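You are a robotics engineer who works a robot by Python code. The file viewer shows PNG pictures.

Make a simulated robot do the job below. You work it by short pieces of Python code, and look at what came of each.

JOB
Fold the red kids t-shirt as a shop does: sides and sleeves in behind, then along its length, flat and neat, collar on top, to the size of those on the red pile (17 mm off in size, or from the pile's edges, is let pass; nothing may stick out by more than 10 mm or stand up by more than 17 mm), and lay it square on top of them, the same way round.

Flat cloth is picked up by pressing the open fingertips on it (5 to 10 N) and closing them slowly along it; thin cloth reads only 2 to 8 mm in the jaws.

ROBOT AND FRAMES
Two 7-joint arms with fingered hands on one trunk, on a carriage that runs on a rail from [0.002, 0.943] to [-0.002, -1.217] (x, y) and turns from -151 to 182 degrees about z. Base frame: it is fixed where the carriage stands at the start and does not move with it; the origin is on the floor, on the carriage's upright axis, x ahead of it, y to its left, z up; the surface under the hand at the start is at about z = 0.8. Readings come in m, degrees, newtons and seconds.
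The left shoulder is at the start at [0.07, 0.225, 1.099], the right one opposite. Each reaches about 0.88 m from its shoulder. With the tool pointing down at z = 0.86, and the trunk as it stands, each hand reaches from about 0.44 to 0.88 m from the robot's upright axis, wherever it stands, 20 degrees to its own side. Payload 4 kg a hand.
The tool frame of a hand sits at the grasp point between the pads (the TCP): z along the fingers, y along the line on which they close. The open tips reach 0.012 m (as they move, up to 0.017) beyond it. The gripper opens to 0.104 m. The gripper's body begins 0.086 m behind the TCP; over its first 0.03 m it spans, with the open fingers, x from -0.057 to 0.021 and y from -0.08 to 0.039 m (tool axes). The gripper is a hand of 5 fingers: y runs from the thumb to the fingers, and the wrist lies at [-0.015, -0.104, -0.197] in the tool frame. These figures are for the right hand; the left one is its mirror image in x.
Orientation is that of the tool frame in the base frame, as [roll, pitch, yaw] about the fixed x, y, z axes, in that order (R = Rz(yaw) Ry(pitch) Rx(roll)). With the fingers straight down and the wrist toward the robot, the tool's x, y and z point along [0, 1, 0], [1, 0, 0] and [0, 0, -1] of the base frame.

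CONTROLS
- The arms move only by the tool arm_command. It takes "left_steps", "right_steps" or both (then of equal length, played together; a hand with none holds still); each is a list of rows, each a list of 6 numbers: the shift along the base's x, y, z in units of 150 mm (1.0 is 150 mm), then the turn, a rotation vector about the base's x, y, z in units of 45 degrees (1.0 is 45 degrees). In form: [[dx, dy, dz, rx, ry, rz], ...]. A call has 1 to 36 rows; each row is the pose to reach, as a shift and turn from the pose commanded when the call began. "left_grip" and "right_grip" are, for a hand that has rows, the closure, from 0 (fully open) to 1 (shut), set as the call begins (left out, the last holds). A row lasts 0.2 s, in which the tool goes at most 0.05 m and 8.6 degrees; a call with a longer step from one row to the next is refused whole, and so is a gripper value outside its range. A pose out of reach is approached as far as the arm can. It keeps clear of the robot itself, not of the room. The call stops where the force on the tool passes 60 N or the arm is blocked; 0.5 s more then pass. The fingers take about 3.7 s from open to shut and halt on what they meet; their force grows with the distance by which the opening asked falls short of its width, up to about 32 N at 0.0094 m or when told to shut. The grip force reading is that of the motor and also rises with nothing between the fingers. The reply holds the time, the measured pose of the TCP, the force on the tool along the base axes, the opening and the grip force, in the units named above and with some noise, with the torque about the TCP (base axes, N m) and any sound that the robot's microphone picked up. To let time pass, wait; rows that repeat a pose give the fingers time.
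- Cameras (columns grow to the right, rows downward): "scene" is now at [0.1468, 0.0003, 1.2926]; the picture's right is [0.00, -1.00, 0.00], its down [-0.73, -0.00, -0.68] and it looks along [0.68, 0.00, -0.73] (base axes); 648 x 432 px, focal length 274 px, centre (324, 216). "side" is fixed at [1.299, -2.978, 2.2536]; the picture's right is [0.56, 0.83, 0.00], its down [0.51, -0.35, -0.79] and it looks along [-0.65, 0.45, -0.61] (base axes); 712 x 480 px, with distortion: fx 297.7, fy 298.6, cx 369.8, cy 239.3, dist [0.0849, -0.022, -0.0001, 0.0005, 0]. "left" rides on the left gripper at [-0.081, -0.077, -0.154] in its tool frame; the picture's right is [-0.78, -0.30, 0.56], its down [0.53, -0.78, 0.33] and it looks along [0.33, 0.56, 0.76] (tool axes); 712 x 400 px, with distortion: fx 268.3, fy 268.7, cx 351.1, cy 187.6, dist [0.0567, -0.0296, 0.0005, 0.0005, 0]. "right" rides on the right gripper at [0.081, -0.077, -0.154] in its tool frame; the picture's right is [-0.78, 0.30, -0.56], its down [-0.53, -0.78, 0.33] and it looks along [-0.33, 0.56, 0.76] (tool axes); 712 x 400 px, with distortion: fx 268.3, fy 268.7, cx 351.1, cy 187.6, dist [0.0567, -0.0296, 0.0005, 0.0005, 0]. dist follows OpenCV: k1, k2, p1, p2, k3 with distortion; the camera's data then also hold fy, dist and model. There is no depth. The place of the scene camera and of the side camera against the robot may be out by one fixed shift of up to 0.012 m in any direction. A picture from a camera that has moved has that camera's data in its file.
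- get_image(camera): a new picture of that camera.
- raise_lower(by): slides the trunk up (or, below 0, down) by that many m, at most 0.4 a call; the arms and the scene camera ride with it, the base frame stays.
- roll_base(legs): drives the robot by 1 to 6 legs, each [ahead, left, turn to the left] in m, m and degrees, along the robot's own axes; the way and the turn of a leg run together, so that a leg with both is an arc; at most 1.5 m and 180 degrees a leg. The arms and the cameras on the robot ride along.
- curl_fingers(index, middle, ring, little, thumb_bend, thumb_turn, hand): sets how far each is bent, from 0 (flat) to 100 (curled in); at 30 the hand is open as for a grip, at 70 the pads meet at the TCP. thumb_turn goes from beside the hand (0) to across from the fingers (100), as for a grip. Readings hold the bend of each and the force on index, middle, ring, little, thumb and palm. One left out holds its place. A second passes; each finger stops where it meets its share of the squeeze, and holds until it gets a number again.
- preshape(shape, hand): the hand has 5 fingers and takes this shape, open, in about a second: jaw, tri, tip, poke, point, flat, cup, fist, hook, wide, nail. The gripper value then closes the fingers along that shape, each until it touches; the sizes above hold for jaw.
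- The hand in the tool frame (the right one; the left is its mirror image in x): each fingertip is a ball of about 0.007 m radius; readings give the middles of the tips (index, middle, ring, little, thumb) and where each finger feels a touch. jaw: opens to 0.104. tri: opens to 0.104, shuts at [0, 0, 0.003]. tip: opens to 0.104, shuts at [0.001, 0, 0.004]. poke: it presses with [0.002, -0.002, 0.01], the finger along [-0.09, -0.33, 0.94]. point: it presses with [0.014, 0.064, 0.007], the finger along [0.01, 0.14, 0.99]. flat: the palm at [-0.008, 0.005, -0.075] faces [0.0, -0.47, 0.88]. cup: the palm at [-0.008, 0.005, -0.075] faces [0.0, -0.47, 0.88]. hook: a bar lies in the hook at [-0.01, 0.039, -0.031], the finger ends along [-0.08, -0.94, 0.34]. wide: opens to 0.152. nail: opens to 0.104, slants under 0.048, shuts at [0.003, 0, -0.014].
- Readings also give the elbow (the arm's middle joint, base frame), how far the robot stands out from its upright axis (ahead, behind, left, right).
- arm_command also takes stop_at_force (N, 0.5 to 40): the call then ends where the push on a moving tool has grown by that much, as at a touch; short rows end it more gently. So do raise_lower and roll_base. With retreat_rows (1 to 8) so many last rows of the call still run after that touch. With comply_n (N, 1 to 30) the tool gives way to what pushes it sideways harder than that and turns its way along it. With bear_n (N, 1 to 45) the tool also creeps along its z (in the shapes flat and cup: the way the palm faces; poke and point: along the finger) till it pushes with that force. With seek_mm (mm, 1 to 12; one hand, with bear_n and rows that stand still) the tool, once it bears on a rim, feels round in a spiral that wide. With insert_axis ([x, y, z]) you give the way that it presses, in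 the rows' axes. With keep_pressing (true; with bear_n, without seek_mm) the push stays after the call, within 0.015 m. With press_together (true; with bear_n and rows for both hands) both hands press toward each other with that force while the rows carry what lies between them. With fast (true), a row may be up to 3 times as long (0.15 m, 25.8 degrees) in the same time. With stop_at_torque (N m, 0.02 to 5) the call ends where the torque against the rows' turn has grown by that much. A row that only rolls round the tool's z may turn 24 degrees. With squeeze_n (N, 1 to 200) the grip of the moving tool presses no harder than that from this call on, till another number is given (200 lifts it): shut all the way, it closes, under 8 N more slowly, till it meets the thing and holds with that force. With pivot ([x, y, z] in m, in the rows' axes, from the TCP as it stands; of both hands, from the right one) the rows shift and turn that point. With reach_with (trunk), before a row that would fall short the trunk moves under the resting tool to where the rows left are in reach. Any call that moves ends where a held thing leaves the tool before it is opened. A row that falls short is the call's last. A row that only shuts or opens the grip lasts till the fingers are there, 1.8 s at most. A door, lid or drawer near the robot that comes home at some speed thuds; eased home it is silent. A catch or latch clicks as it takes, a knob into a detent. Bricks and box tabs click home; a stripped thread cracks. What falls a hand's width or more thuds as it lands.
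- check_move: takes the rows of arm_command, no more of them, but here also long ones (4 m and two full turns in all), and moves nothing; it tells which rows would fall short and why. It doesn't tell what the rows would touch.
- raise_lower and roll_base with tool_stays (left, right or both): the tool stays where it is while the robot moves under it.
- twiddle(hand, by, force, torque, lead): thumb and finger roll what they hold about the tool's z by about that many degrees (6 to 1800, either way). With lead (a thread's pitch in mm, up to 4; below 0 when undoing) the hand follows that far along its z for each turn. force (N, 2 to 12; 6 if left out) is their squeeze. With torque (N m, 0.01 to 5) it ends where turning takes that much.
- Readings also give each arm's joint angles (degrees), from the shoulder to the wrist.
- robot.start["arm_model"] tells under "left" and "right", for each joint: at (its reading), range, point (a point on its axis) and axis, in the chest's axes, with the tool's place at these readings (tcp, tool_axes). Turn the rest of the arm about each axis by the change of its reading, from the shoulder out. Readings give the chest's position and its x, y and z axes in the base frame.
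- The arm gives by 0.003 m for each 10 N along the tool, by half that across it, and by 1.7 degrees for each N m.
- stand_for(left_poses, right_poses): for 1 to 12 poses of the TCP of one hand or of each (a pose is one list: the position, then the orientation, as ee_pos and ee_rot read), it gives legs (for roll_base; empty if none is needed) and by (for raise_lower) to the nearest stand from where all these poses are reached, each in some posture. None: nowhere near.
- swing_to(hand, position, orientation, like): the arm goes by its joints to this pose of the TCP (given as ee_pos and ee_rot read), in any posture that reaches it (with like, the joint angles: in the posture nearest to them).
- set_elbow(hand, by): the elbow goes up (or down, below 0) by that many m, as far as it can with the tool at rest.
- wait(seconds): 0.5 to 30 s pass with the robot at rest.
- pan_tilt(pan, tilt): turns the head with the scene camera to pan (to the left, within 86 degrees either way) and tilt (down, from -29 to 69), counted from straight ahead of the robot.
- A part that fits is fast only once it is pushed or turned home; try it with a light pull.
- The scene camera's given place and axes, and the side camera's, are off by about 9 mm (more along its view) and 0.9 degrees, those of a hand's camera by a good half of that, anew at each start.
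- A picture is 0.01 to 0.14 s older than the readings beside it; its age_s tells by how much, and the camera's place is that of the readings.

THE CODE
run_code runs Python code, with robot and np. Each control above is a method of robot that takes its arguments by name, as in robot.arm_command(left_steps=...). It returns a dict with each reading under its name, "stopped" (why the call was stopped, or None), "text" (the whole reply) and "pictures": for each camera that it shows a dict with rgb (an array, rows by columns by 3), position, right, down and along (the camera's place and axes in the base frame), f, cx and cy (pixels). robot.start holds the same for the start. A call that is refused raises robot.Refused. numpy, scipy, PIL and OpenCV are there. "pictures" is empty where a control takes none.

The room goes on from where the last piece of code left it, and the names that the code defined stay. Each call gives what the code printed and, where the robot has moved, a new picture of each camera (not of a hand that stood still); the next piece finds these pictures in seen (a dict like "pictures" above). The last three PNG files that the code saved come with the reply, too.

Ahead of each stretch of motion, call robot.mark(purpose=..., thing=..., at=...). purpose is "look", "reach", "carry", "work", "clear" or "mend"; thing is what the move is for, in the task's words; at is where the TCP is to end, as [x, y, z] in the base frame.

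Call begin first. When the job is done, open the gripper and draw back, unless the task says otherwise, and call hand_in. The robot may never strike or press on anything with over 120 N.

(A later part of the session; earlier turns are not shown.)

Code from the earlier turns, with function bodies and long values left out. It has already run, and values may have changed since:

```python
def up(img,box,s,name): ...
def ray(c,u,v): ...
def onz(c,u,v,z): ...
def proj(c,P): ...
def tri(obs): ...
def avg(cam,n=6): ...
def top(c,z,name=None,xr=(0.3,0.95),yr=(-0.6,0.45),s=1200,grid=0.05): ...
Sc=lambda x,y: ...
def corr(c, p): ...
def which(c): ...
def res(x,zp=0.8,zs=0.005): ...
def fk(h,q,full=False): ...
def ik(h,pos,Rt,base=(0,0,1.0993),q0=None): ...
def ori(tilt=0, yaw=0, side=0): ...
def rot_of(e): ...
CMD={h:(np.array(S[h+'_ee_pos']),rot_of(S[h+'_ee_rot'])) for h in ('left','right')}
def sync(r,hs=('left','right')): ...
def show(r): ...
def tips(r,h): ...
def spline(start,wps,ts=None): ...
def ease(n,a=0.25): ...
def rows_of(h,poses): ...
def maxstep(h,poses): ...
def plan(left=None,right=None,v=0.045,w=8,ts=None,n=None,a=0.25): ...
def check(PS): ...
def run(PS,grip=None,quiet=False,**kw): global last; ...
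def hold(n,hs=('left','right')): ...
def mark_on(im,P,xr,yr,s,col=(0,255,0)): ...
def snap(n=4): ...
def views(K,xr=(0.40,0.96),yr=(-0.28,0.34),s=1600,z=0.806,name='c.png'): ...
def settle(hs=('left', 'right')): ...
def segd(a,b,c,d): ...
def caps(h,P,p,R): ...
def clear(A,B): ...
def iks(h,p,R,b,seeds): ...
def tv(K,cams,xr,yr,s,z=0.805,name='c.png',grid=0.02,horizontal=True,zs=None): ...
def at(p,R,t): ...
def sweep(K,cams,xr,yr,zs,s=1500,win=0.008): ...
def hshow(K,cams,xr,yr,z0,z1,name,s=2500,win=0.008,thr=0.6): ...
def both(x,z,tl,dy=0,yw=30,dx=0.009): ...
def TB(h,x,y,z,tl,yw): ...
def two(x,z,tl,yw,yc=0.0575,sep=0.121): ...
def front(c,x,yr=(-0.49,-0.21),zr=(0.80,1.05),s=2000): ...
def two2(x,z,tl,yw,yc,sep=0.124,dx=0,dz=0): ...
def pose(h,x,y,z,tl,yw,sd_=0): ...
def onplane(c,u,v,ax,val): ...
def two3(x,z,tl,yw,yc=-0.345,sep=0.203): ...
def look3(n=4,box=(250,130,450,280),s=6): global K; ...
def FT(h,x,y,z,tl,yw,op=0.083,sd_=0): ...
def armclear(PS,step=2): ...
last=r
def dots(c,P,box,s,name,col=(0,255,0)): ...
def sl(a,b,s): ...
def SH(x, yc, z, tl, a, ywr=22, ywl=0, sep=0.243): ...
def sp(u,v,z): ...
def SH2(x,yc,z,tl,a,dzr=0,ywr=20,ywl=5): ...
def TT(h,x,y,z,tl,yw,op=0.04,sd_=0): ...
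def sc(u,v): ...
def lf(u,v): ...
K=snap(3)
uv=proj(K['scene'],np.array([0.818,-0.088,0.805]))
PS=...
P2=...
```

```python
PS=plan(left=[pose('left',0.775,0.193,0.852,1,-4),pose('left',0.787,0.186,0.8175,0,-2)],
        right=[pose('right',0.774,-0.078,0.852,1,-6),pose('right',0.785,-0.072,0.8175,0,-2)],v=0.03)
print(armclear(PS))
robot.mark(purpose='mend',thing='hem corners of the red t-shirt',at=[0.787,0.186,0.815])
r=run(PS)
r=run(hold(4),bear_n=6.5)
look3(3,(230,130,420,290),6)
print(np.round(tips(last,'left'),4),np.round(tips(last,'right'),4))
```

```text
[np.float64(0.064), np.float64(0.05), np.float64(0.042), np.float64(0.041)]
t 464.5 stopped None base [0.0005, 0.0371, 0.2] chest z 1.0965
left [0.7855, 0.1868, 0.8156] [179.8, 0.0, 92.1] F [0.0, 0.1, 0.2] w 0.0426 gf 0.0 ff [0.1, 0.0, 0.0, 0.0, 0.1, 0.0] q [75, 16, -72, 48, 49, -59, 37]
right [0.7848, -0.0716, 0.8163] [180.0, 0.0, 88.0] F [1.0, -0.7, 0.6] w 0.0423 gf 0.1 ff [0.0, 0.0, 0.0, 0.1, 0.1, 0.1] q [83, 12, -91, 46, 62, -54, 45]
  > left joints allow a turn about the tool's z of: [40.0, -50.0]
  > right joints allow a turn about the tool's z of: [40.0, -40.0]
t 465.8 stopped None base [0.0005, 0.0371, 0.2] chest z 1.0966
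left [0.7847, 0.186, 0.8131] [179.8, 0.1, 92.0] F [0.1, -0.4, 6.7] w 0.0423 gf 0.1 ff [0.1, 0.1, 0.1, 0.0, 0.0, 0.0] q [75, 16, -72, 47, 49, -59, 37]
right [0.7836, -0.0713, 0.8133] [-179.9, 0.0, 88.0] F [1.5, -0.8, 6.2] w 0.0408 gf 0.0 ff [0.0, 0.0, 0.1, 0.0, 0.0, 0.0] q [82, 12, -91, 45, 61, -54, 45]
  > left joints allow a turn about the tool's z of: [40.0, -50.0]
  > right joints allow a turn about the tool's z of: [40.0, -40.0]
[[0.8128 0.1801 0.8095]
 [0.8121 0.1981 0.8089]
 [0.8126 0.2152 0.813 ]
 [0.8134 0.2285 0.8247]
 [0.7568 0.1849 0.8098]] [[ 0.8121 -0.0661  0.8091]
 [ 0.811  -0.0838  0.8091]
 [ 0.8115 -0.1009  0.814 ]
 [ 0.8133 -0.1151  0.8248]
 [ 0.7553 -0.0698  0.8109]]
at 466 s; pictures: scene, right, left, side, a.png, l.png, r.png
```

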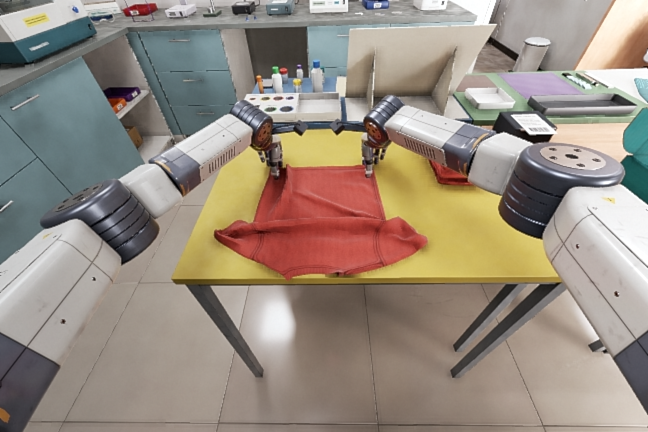

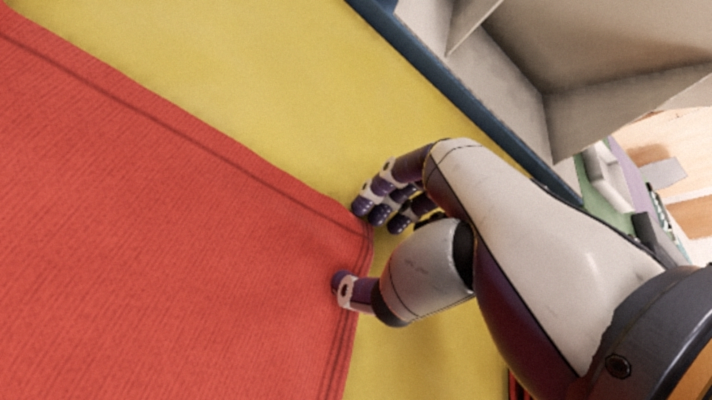

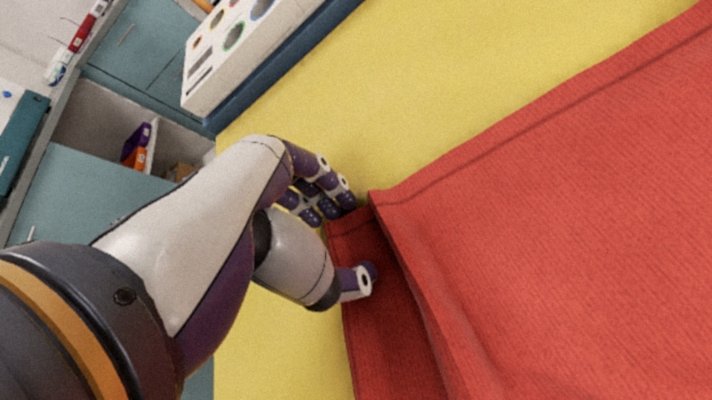

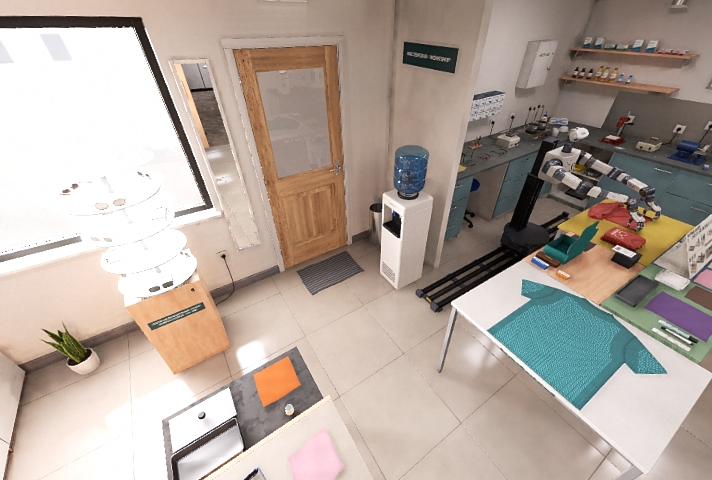

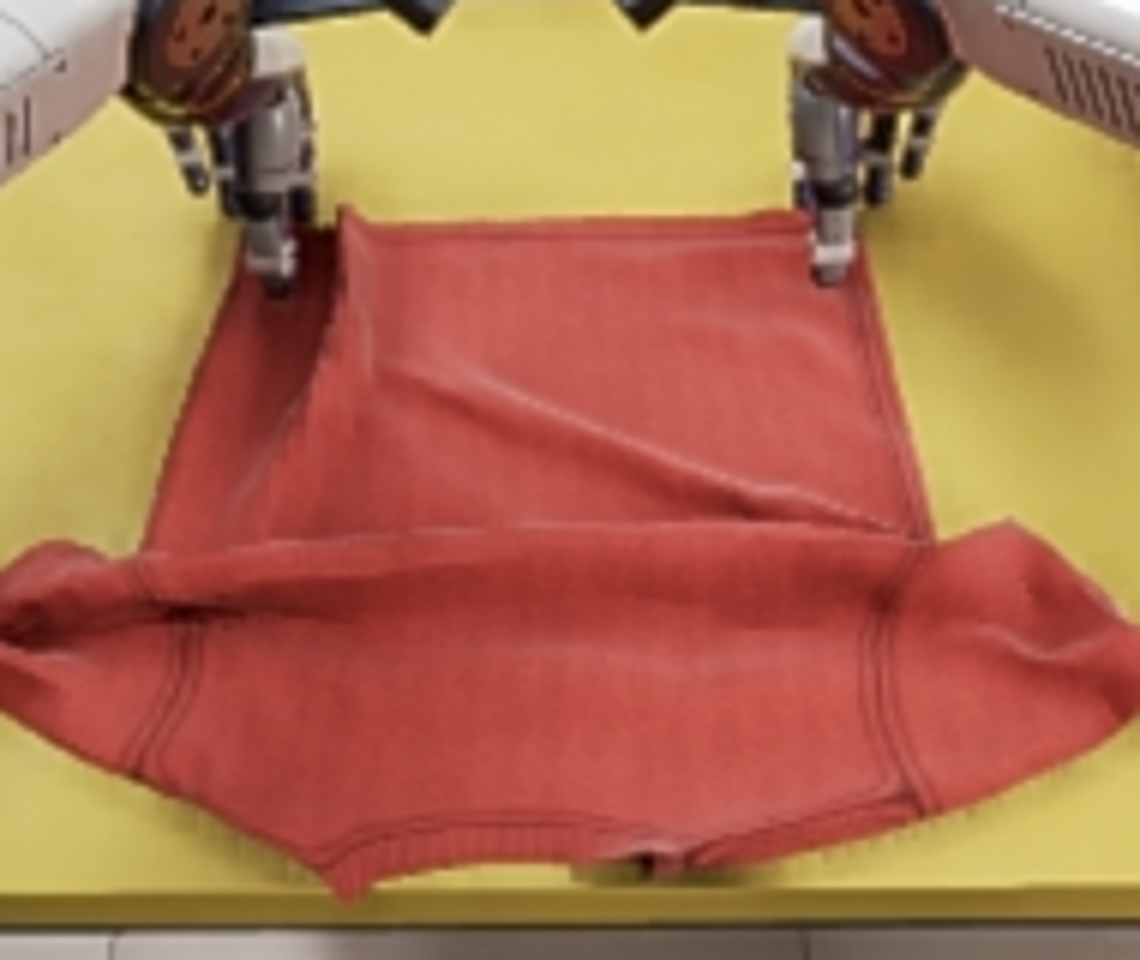

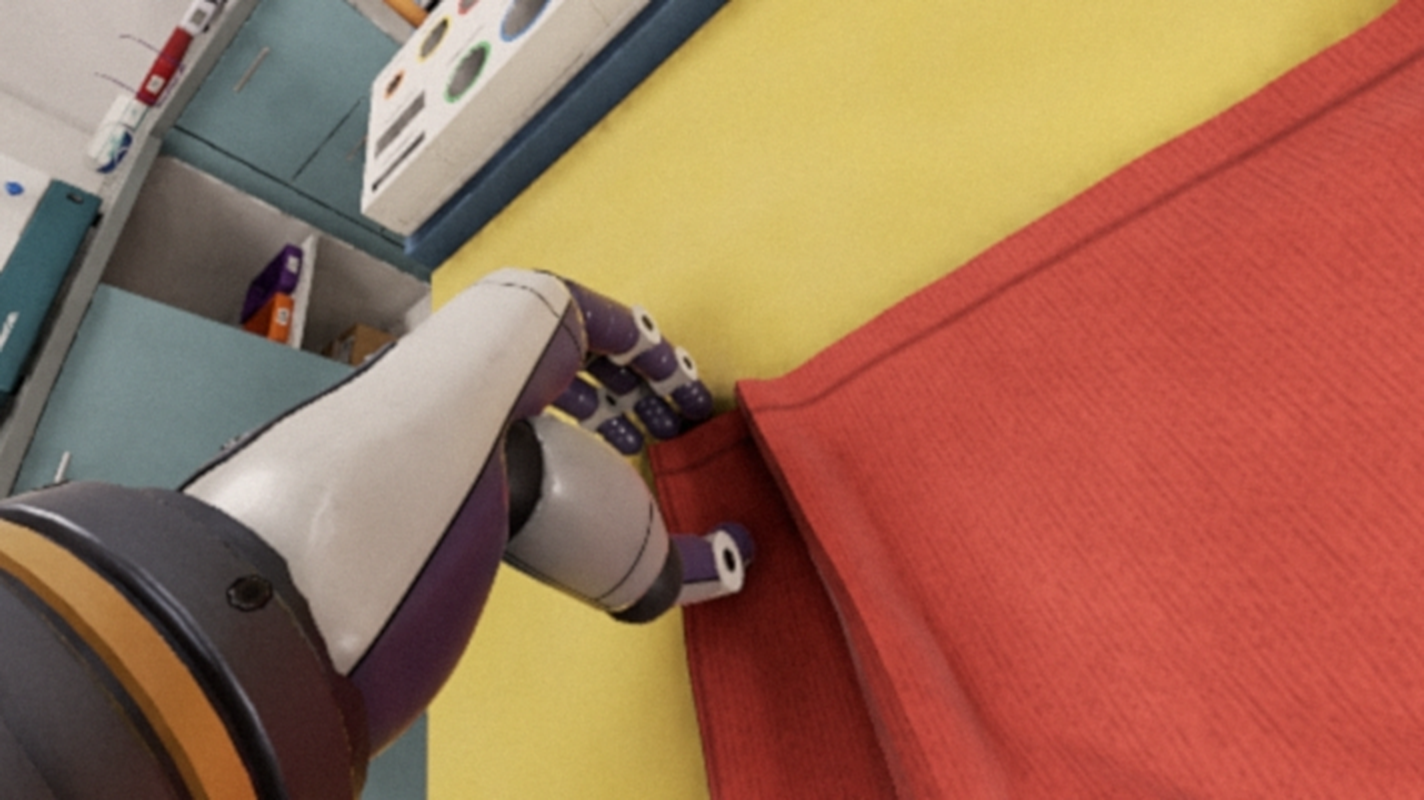

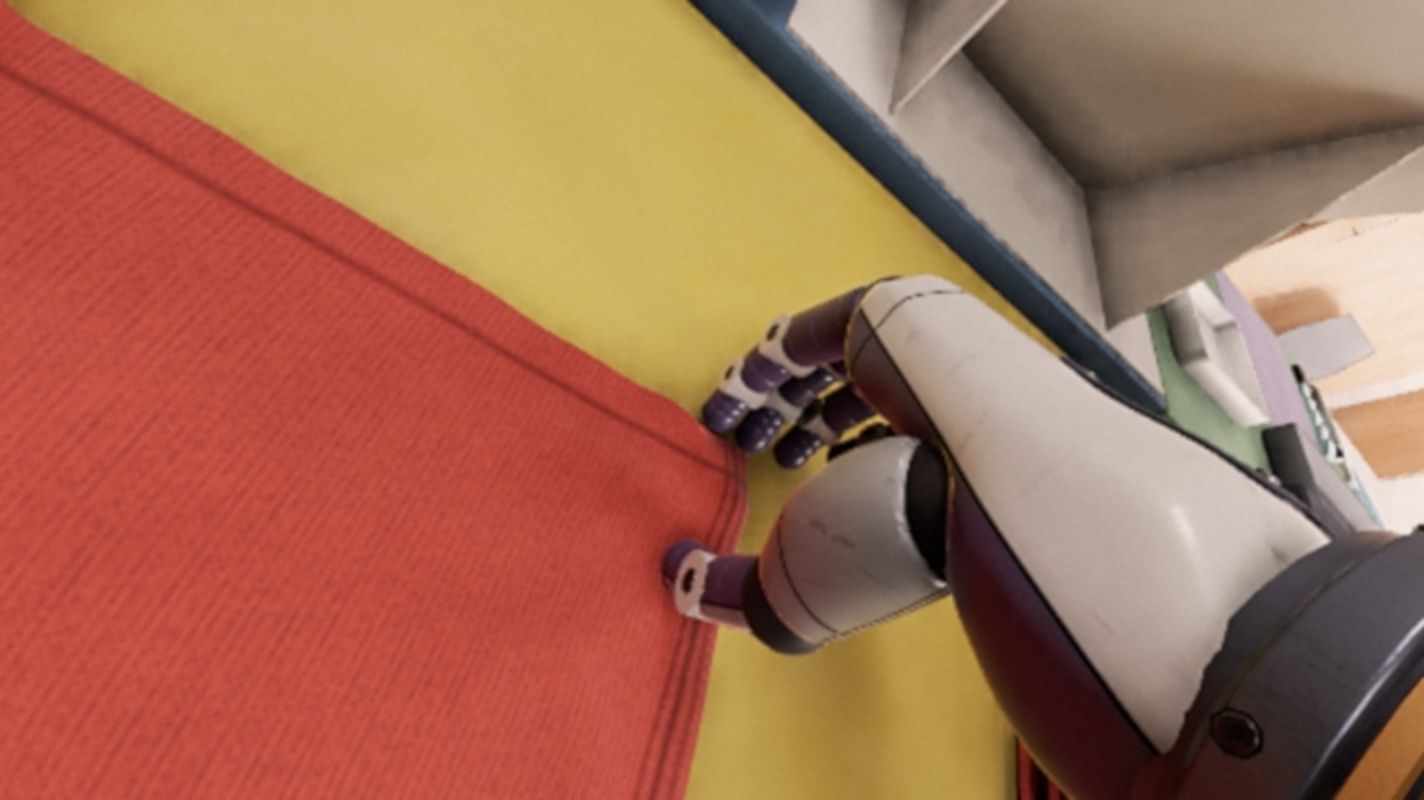

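```python
r=run(hold(10),grip=1,bear_n=6.5)
for h in ('left','right'): CMD[h]=(CMD[h][0]-[0,0,0.002],CMD[h][1])
PS=plan(left=[pose('left',0.786,0.187,0.83,3,-2),pose('left',0.793,0.197,0.852,10,-2)],
        right=[pose('right',0.785,-0.073,0.83,3,-2),pose('right',0.793,-0.082,0.852,10,-2)],v=0.015)
r=run(PS)
look3(3,(200,130,440,290),6)
```

```text
t 470.1 stopped None base [0.0005, 0.0371, 0.2] chest z 1.0965
left [0.7849, 0.1859, 0.813] [179.5, 0.2, 92.0] F [0.5, -0.7, 6.3] w 0.0 gf 32.1 ff [0.1, 0.1, 0.1, 0.0, 0.0, 0.0] q [75, 16, -72, 47, 48, -58, 37]
right [0.7835, -0.0714, 0.8136] [179.9, -0.1, 88.0] F [0.0, -1.3, 6.8] w 0.0 gf 31.6 ff [0.0, 0.0, 0.0, 0.0, 0.0, 0.1] q [82, 12, -91, 45, 61, -54, 45]
  > left joints allow a turn about the tool's z of: [40.0, -40.0]
  > right joints allow a turn about the tool's z of: [40.0, -40.0]
t 472.2 stopped None base [0.0005, 0.0371, 0.2] chest z 1.0965
left [0.7929, 0.1974, 0.8485] [170.4, -0.1, 91.8] F [0.1, -1.7, 0.1] w 0.0 gf 32.2 ff [0.0, 0.0, 0.0, 0.0, 0.0, 0.0] q [74, 22, -72, 59, 40, -56, 45]
right [0.7942, -0.0832, 0.849] [170.3, -0.1, 88.0] F [0.9, 0.8, -0.1] w 0.0 gf 32.5 ff [0.1, 0.0, 0.0, 0.0, 0.0, 0.0] q [84, 19, -92, 57, 50, -51, 56]
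  > left joints allow a turn about the tool's z of: [60.0, -60.0]
  > right joints allow a turn about the tool's z of: [60.0, -60.0]
at 473 s; pictures: scene, right, left, side, a.png, l.png, r.png
```

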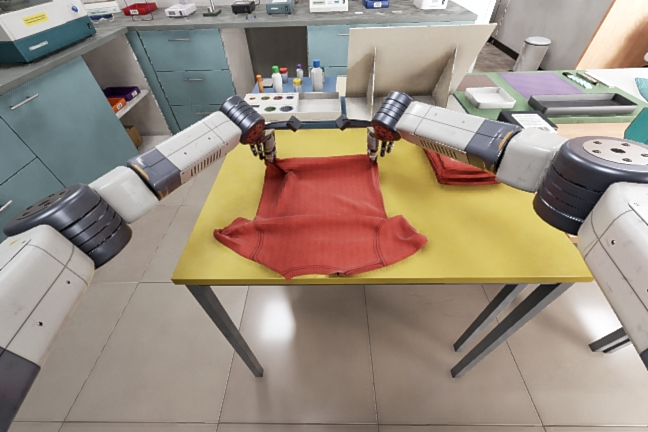

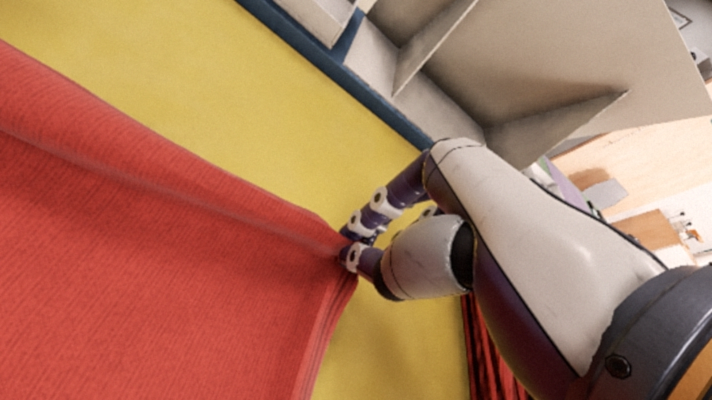

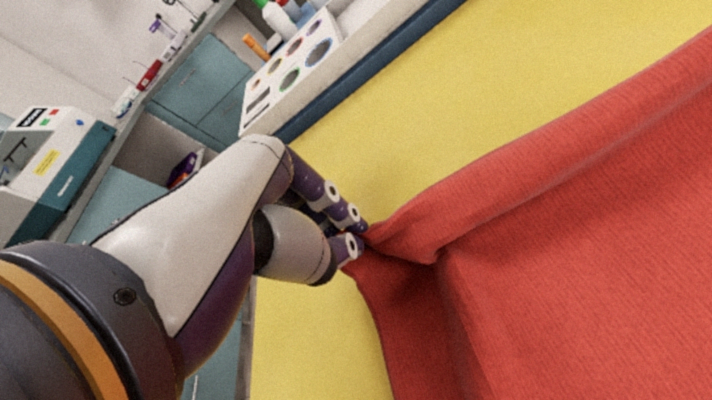

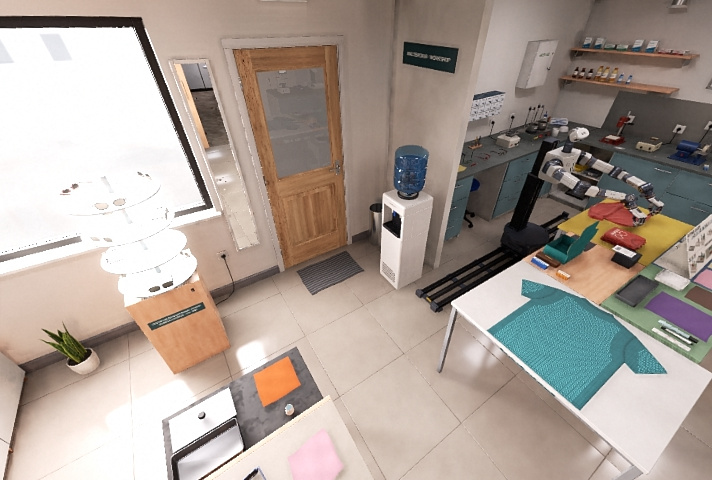

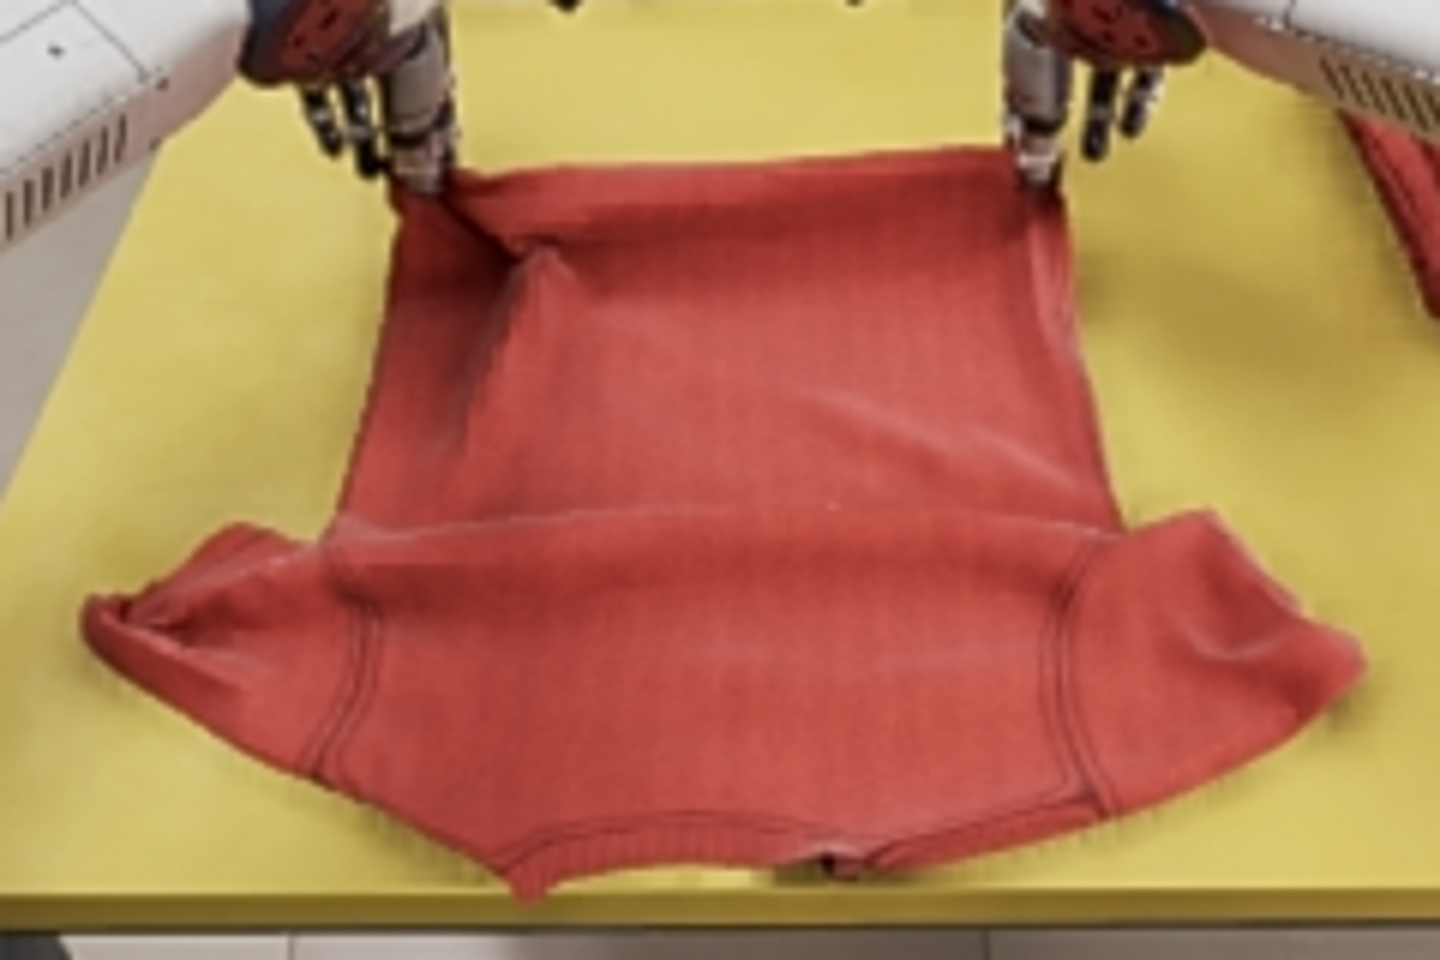

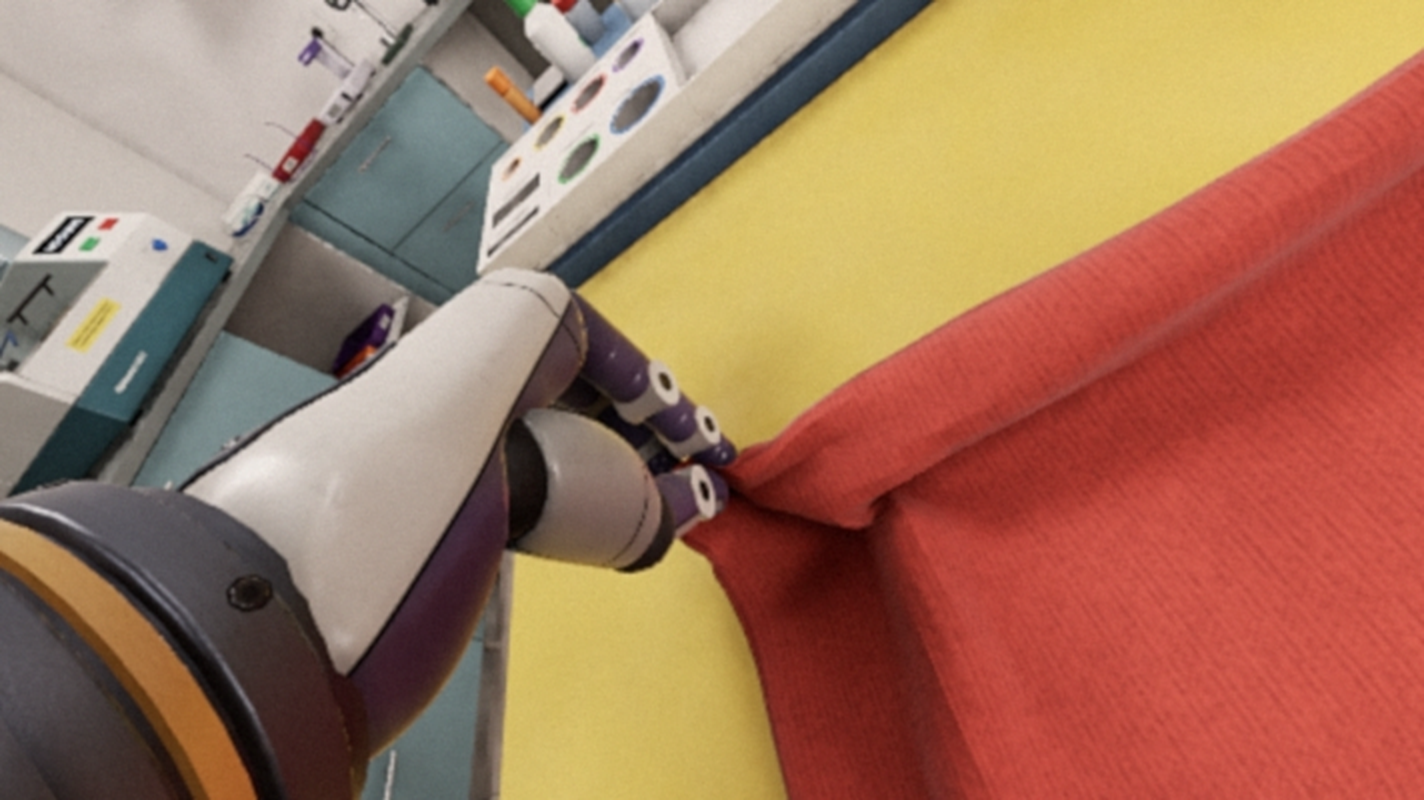

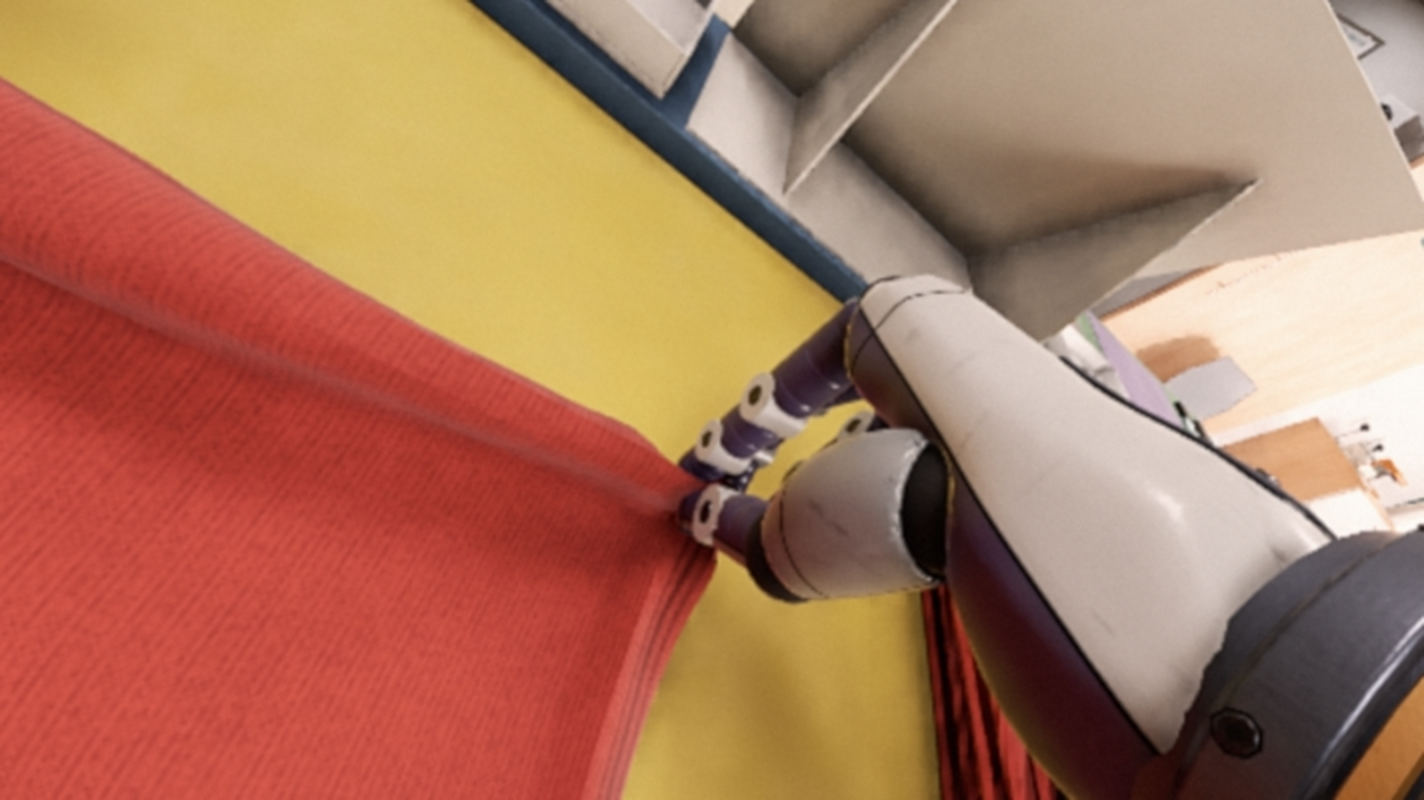

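```python
PS=plan(left=[pose('left',0.832,0.1985,0.852,22,-2)],right=[pose('right',0.832,-0.0835,0.852,22,-2)],v=0.012)
r=run(PS)
look3(3,(200,120,440,290),6)
tv(K,['scene'],(0.40,0.95),(-0.25,0.36),1800,name='c.png')
```

```text
t 474.1 stopped None base [0.0005, 0.0371, 0.2] chest z 1.0955
left [0.8325, 0.1991, 0.8483] [158.4, 0.0, 91.8] F [0.0, -1.6, -0.1] w 0.0 gf 32.3 ff [0.1, 0.1, 0.0, 0.0, 0.1, 0.1] q [72, 20, -72, 55, 27, -44, 52]
right [0.8327, -0.0838, 0.8488] [158.2, -0.3, 87.9] F [0.9, 0.8, 0.0] w 0.0 gf 31.6 ff [0.0, 0.0, 0.1, 0.0, 0.0, 0.0] q [82, 17, -95, 53, 34, -42, 69]
  > left joints allow a turn about the tool's z of: [20.0, -60.0]
  > right joints allow a turn about the tool's z of: [50.0, -20.0]
at 475 s; pictures: scene, right, left, side, l.png, r.png, c.png
```

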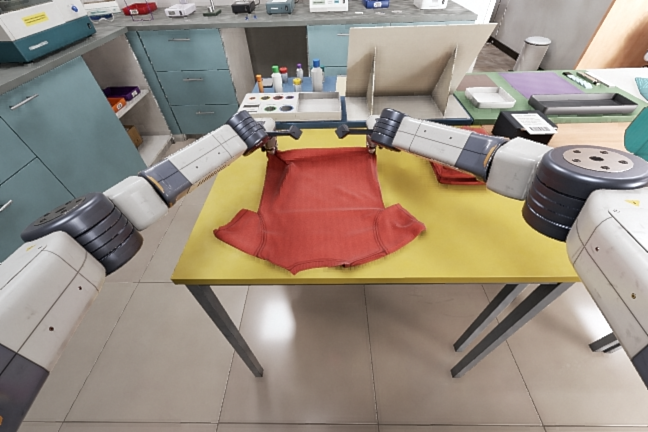

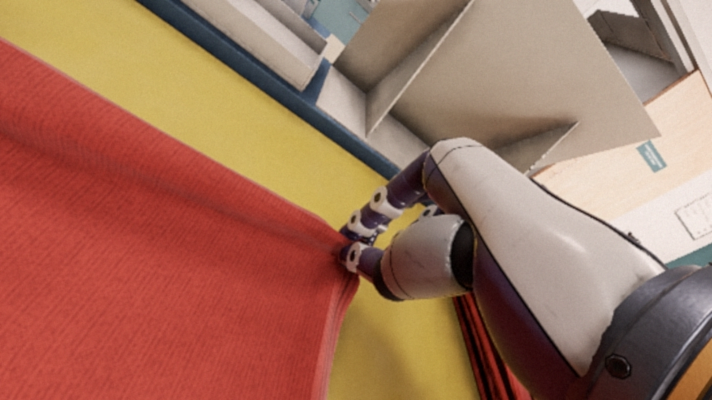

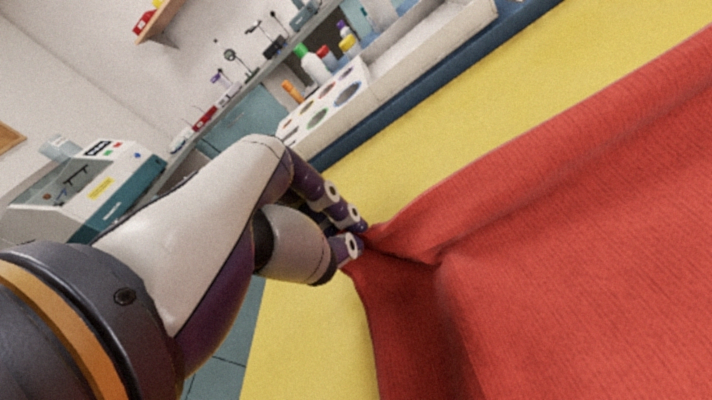

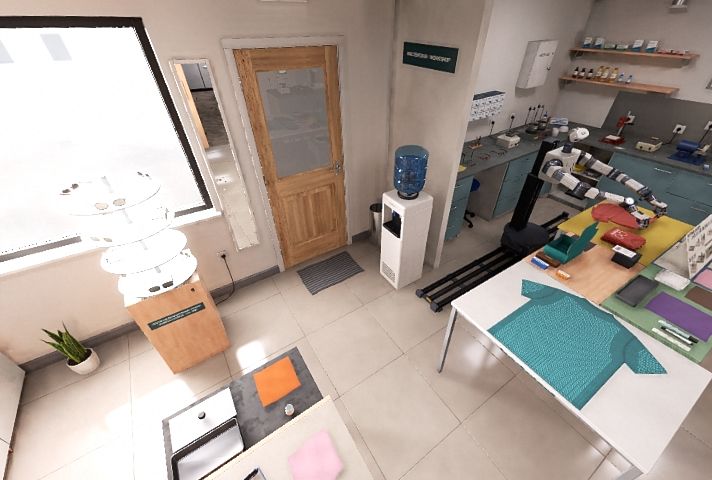

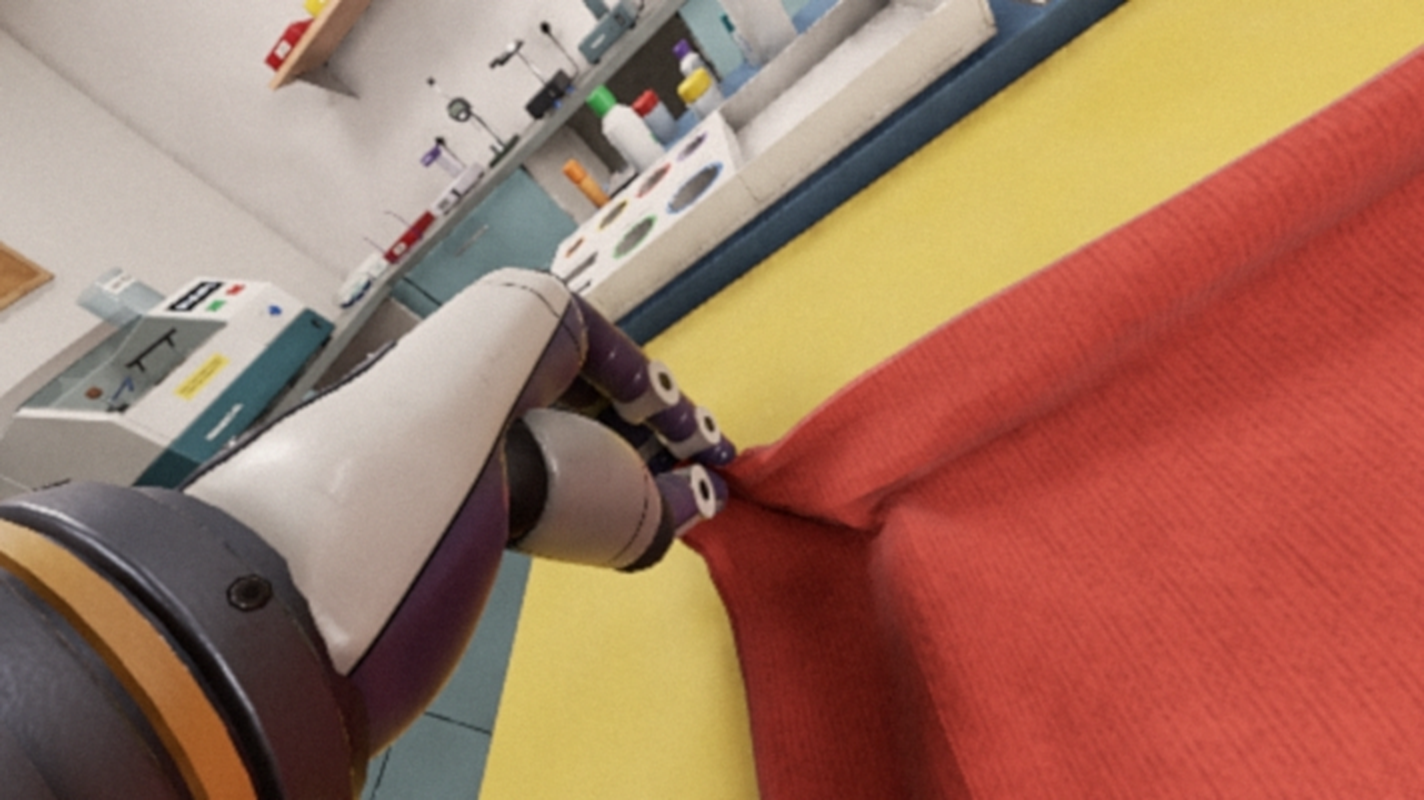

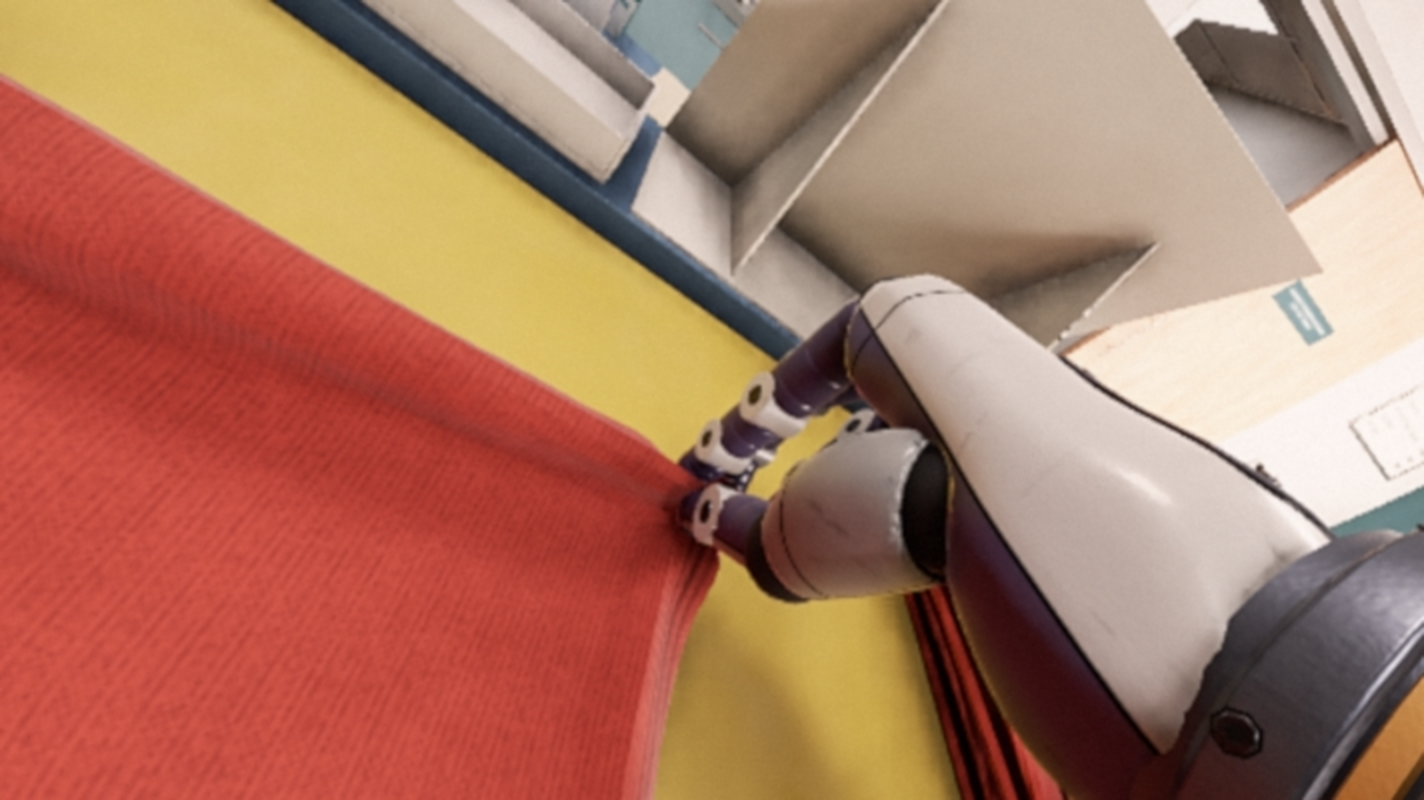

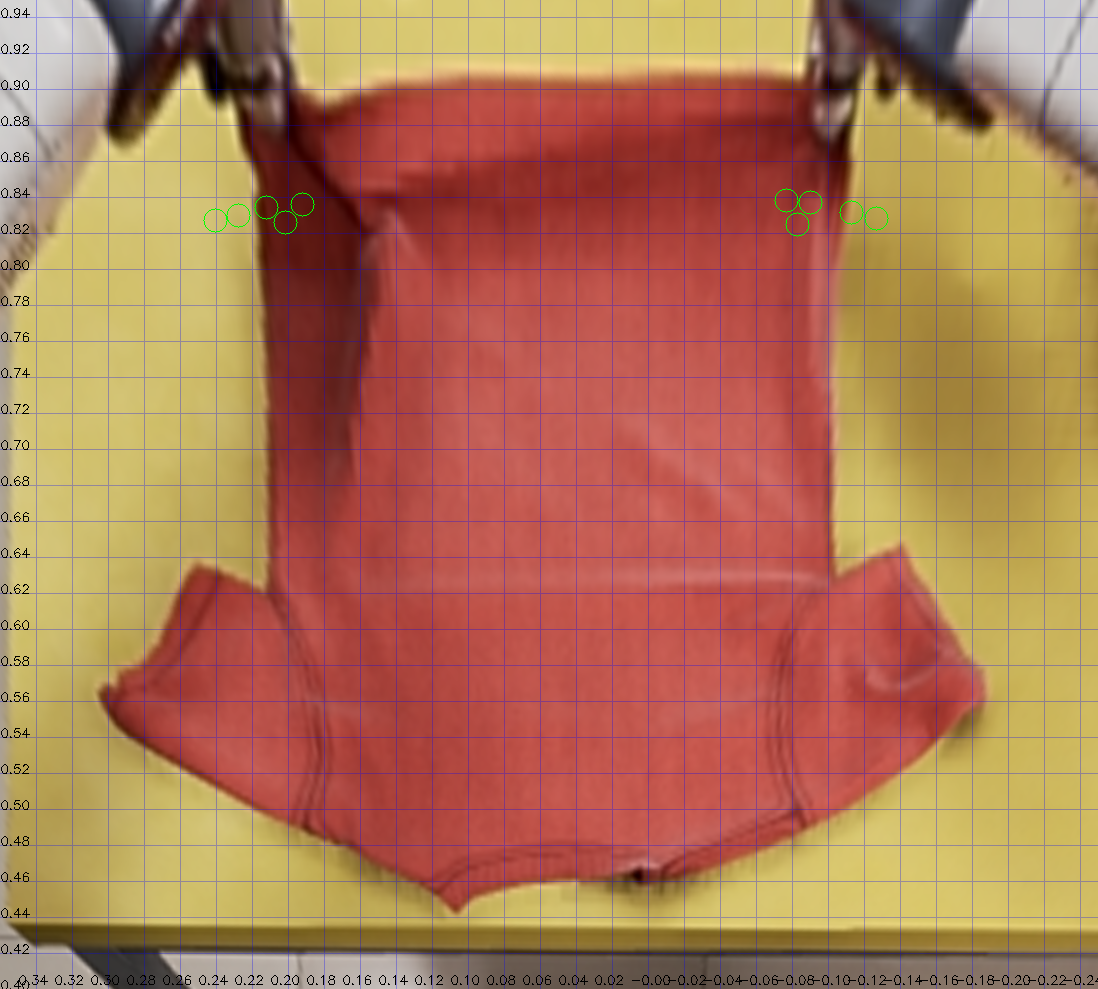

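```python
PS=plan(left=[pose('left',0.836,0.198,0.846,32,-2),pose('left',0.834,0.197,0.836,38,-2)],right=[pose('right',0.836,-0.083,0.846,32,-2),pose('right',0.834,-0.082,0.836,38,-2)],v=0.012,w=5)
check(PS);print(armclear(PS))
r=run(PS)
PS=plan(left=[pose('left',0.836,0.197,0.842,38,-2)],right=[pose('right',0.836,-0.082,0.842,38,-2)],n=7)
r=run(PS,grip=0.62)
look3(3,(200,120,440,290),6)
```

```text
4 rows: every row is in reach
left fingertips at the last pose, as now bent (base frame): [[0.84, 0.191, 0.831], [0.838, 0.211, 0.831], [0.834, 0.226, 0.831], [0.827, 0.239, 0.842], [0.83, 0.2, 0.826]]
right fingertips at the last pose, as now bent (base frame): [[0.84, -0.076, 0.832], [0.84, -0.09, 0.832], [0.834, -0.111, 0.833], [0.828, -0.125, 0.844], [0.83, -0.081, 0.825]]
[np.float64(0.061), np.float64(0.058), np.float64(0.056)]
t 475.7 stopped None base [0.0005, 0.0371, 0.2] chest z 1.0962
left [0.8342, 0.1977, 0.8327] [142.4, -0.1, 91.8] F [0.5, -1.8, 0.5] w 0.0 gf 32.0 ff [0.1, 0.0, 0.0, 0.0, 0.0, 0.0] q [63, 22, -69, 61, -6, -38, 76]
right [0.8355, -0.0831, 0.8331] [142.2, -0.1, 88.0] F [1.3, 0.8, 0.3] w 0.0 gf 32.3 ff [0.0, 0.1, 0.0, 0.0, 0.0, 0.1] q [74, 19, -92, 59, -2, -42, 94]
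  > left joints allow a turn about the tool's z of: [80.0, -80.0]
  > right joints allow a turn about the tool's z of: [70.0, -90.0]
t 478.4 stopped None base [0.0005, 0.0371, 0.2] chest z 1.0961
left [0.8366, 0.1981, 0.8388] [142.4, -0.2, 91.8] F [0.5, 0.0, 0.1] w 0.0402 gf 0.1 ff [0.1, 0.1, 0.0, 0.0, 0.0, 0.0] q [64, 22, -69, 61, -5, -38, 75]
right [0.8374, -0.0834, 0.839] [142.3, -0.1, 88.0] F [0.8, -0.9, 0.3] w 0.0408 gf 0.1 ff [0.0, 0.0, 0.0, 0.0, 0.0, 0.0] q [75, 19, -92, 59, -1, -42, 94]
  > left joints allow a turn about the tool's z of: [80.0, -80.0]
  > right joints allow a turn about the tool's z of: [70.0, -90.0]
at 478 s; pictures: scene, right, left, side, a.png, l.png, r.png
```

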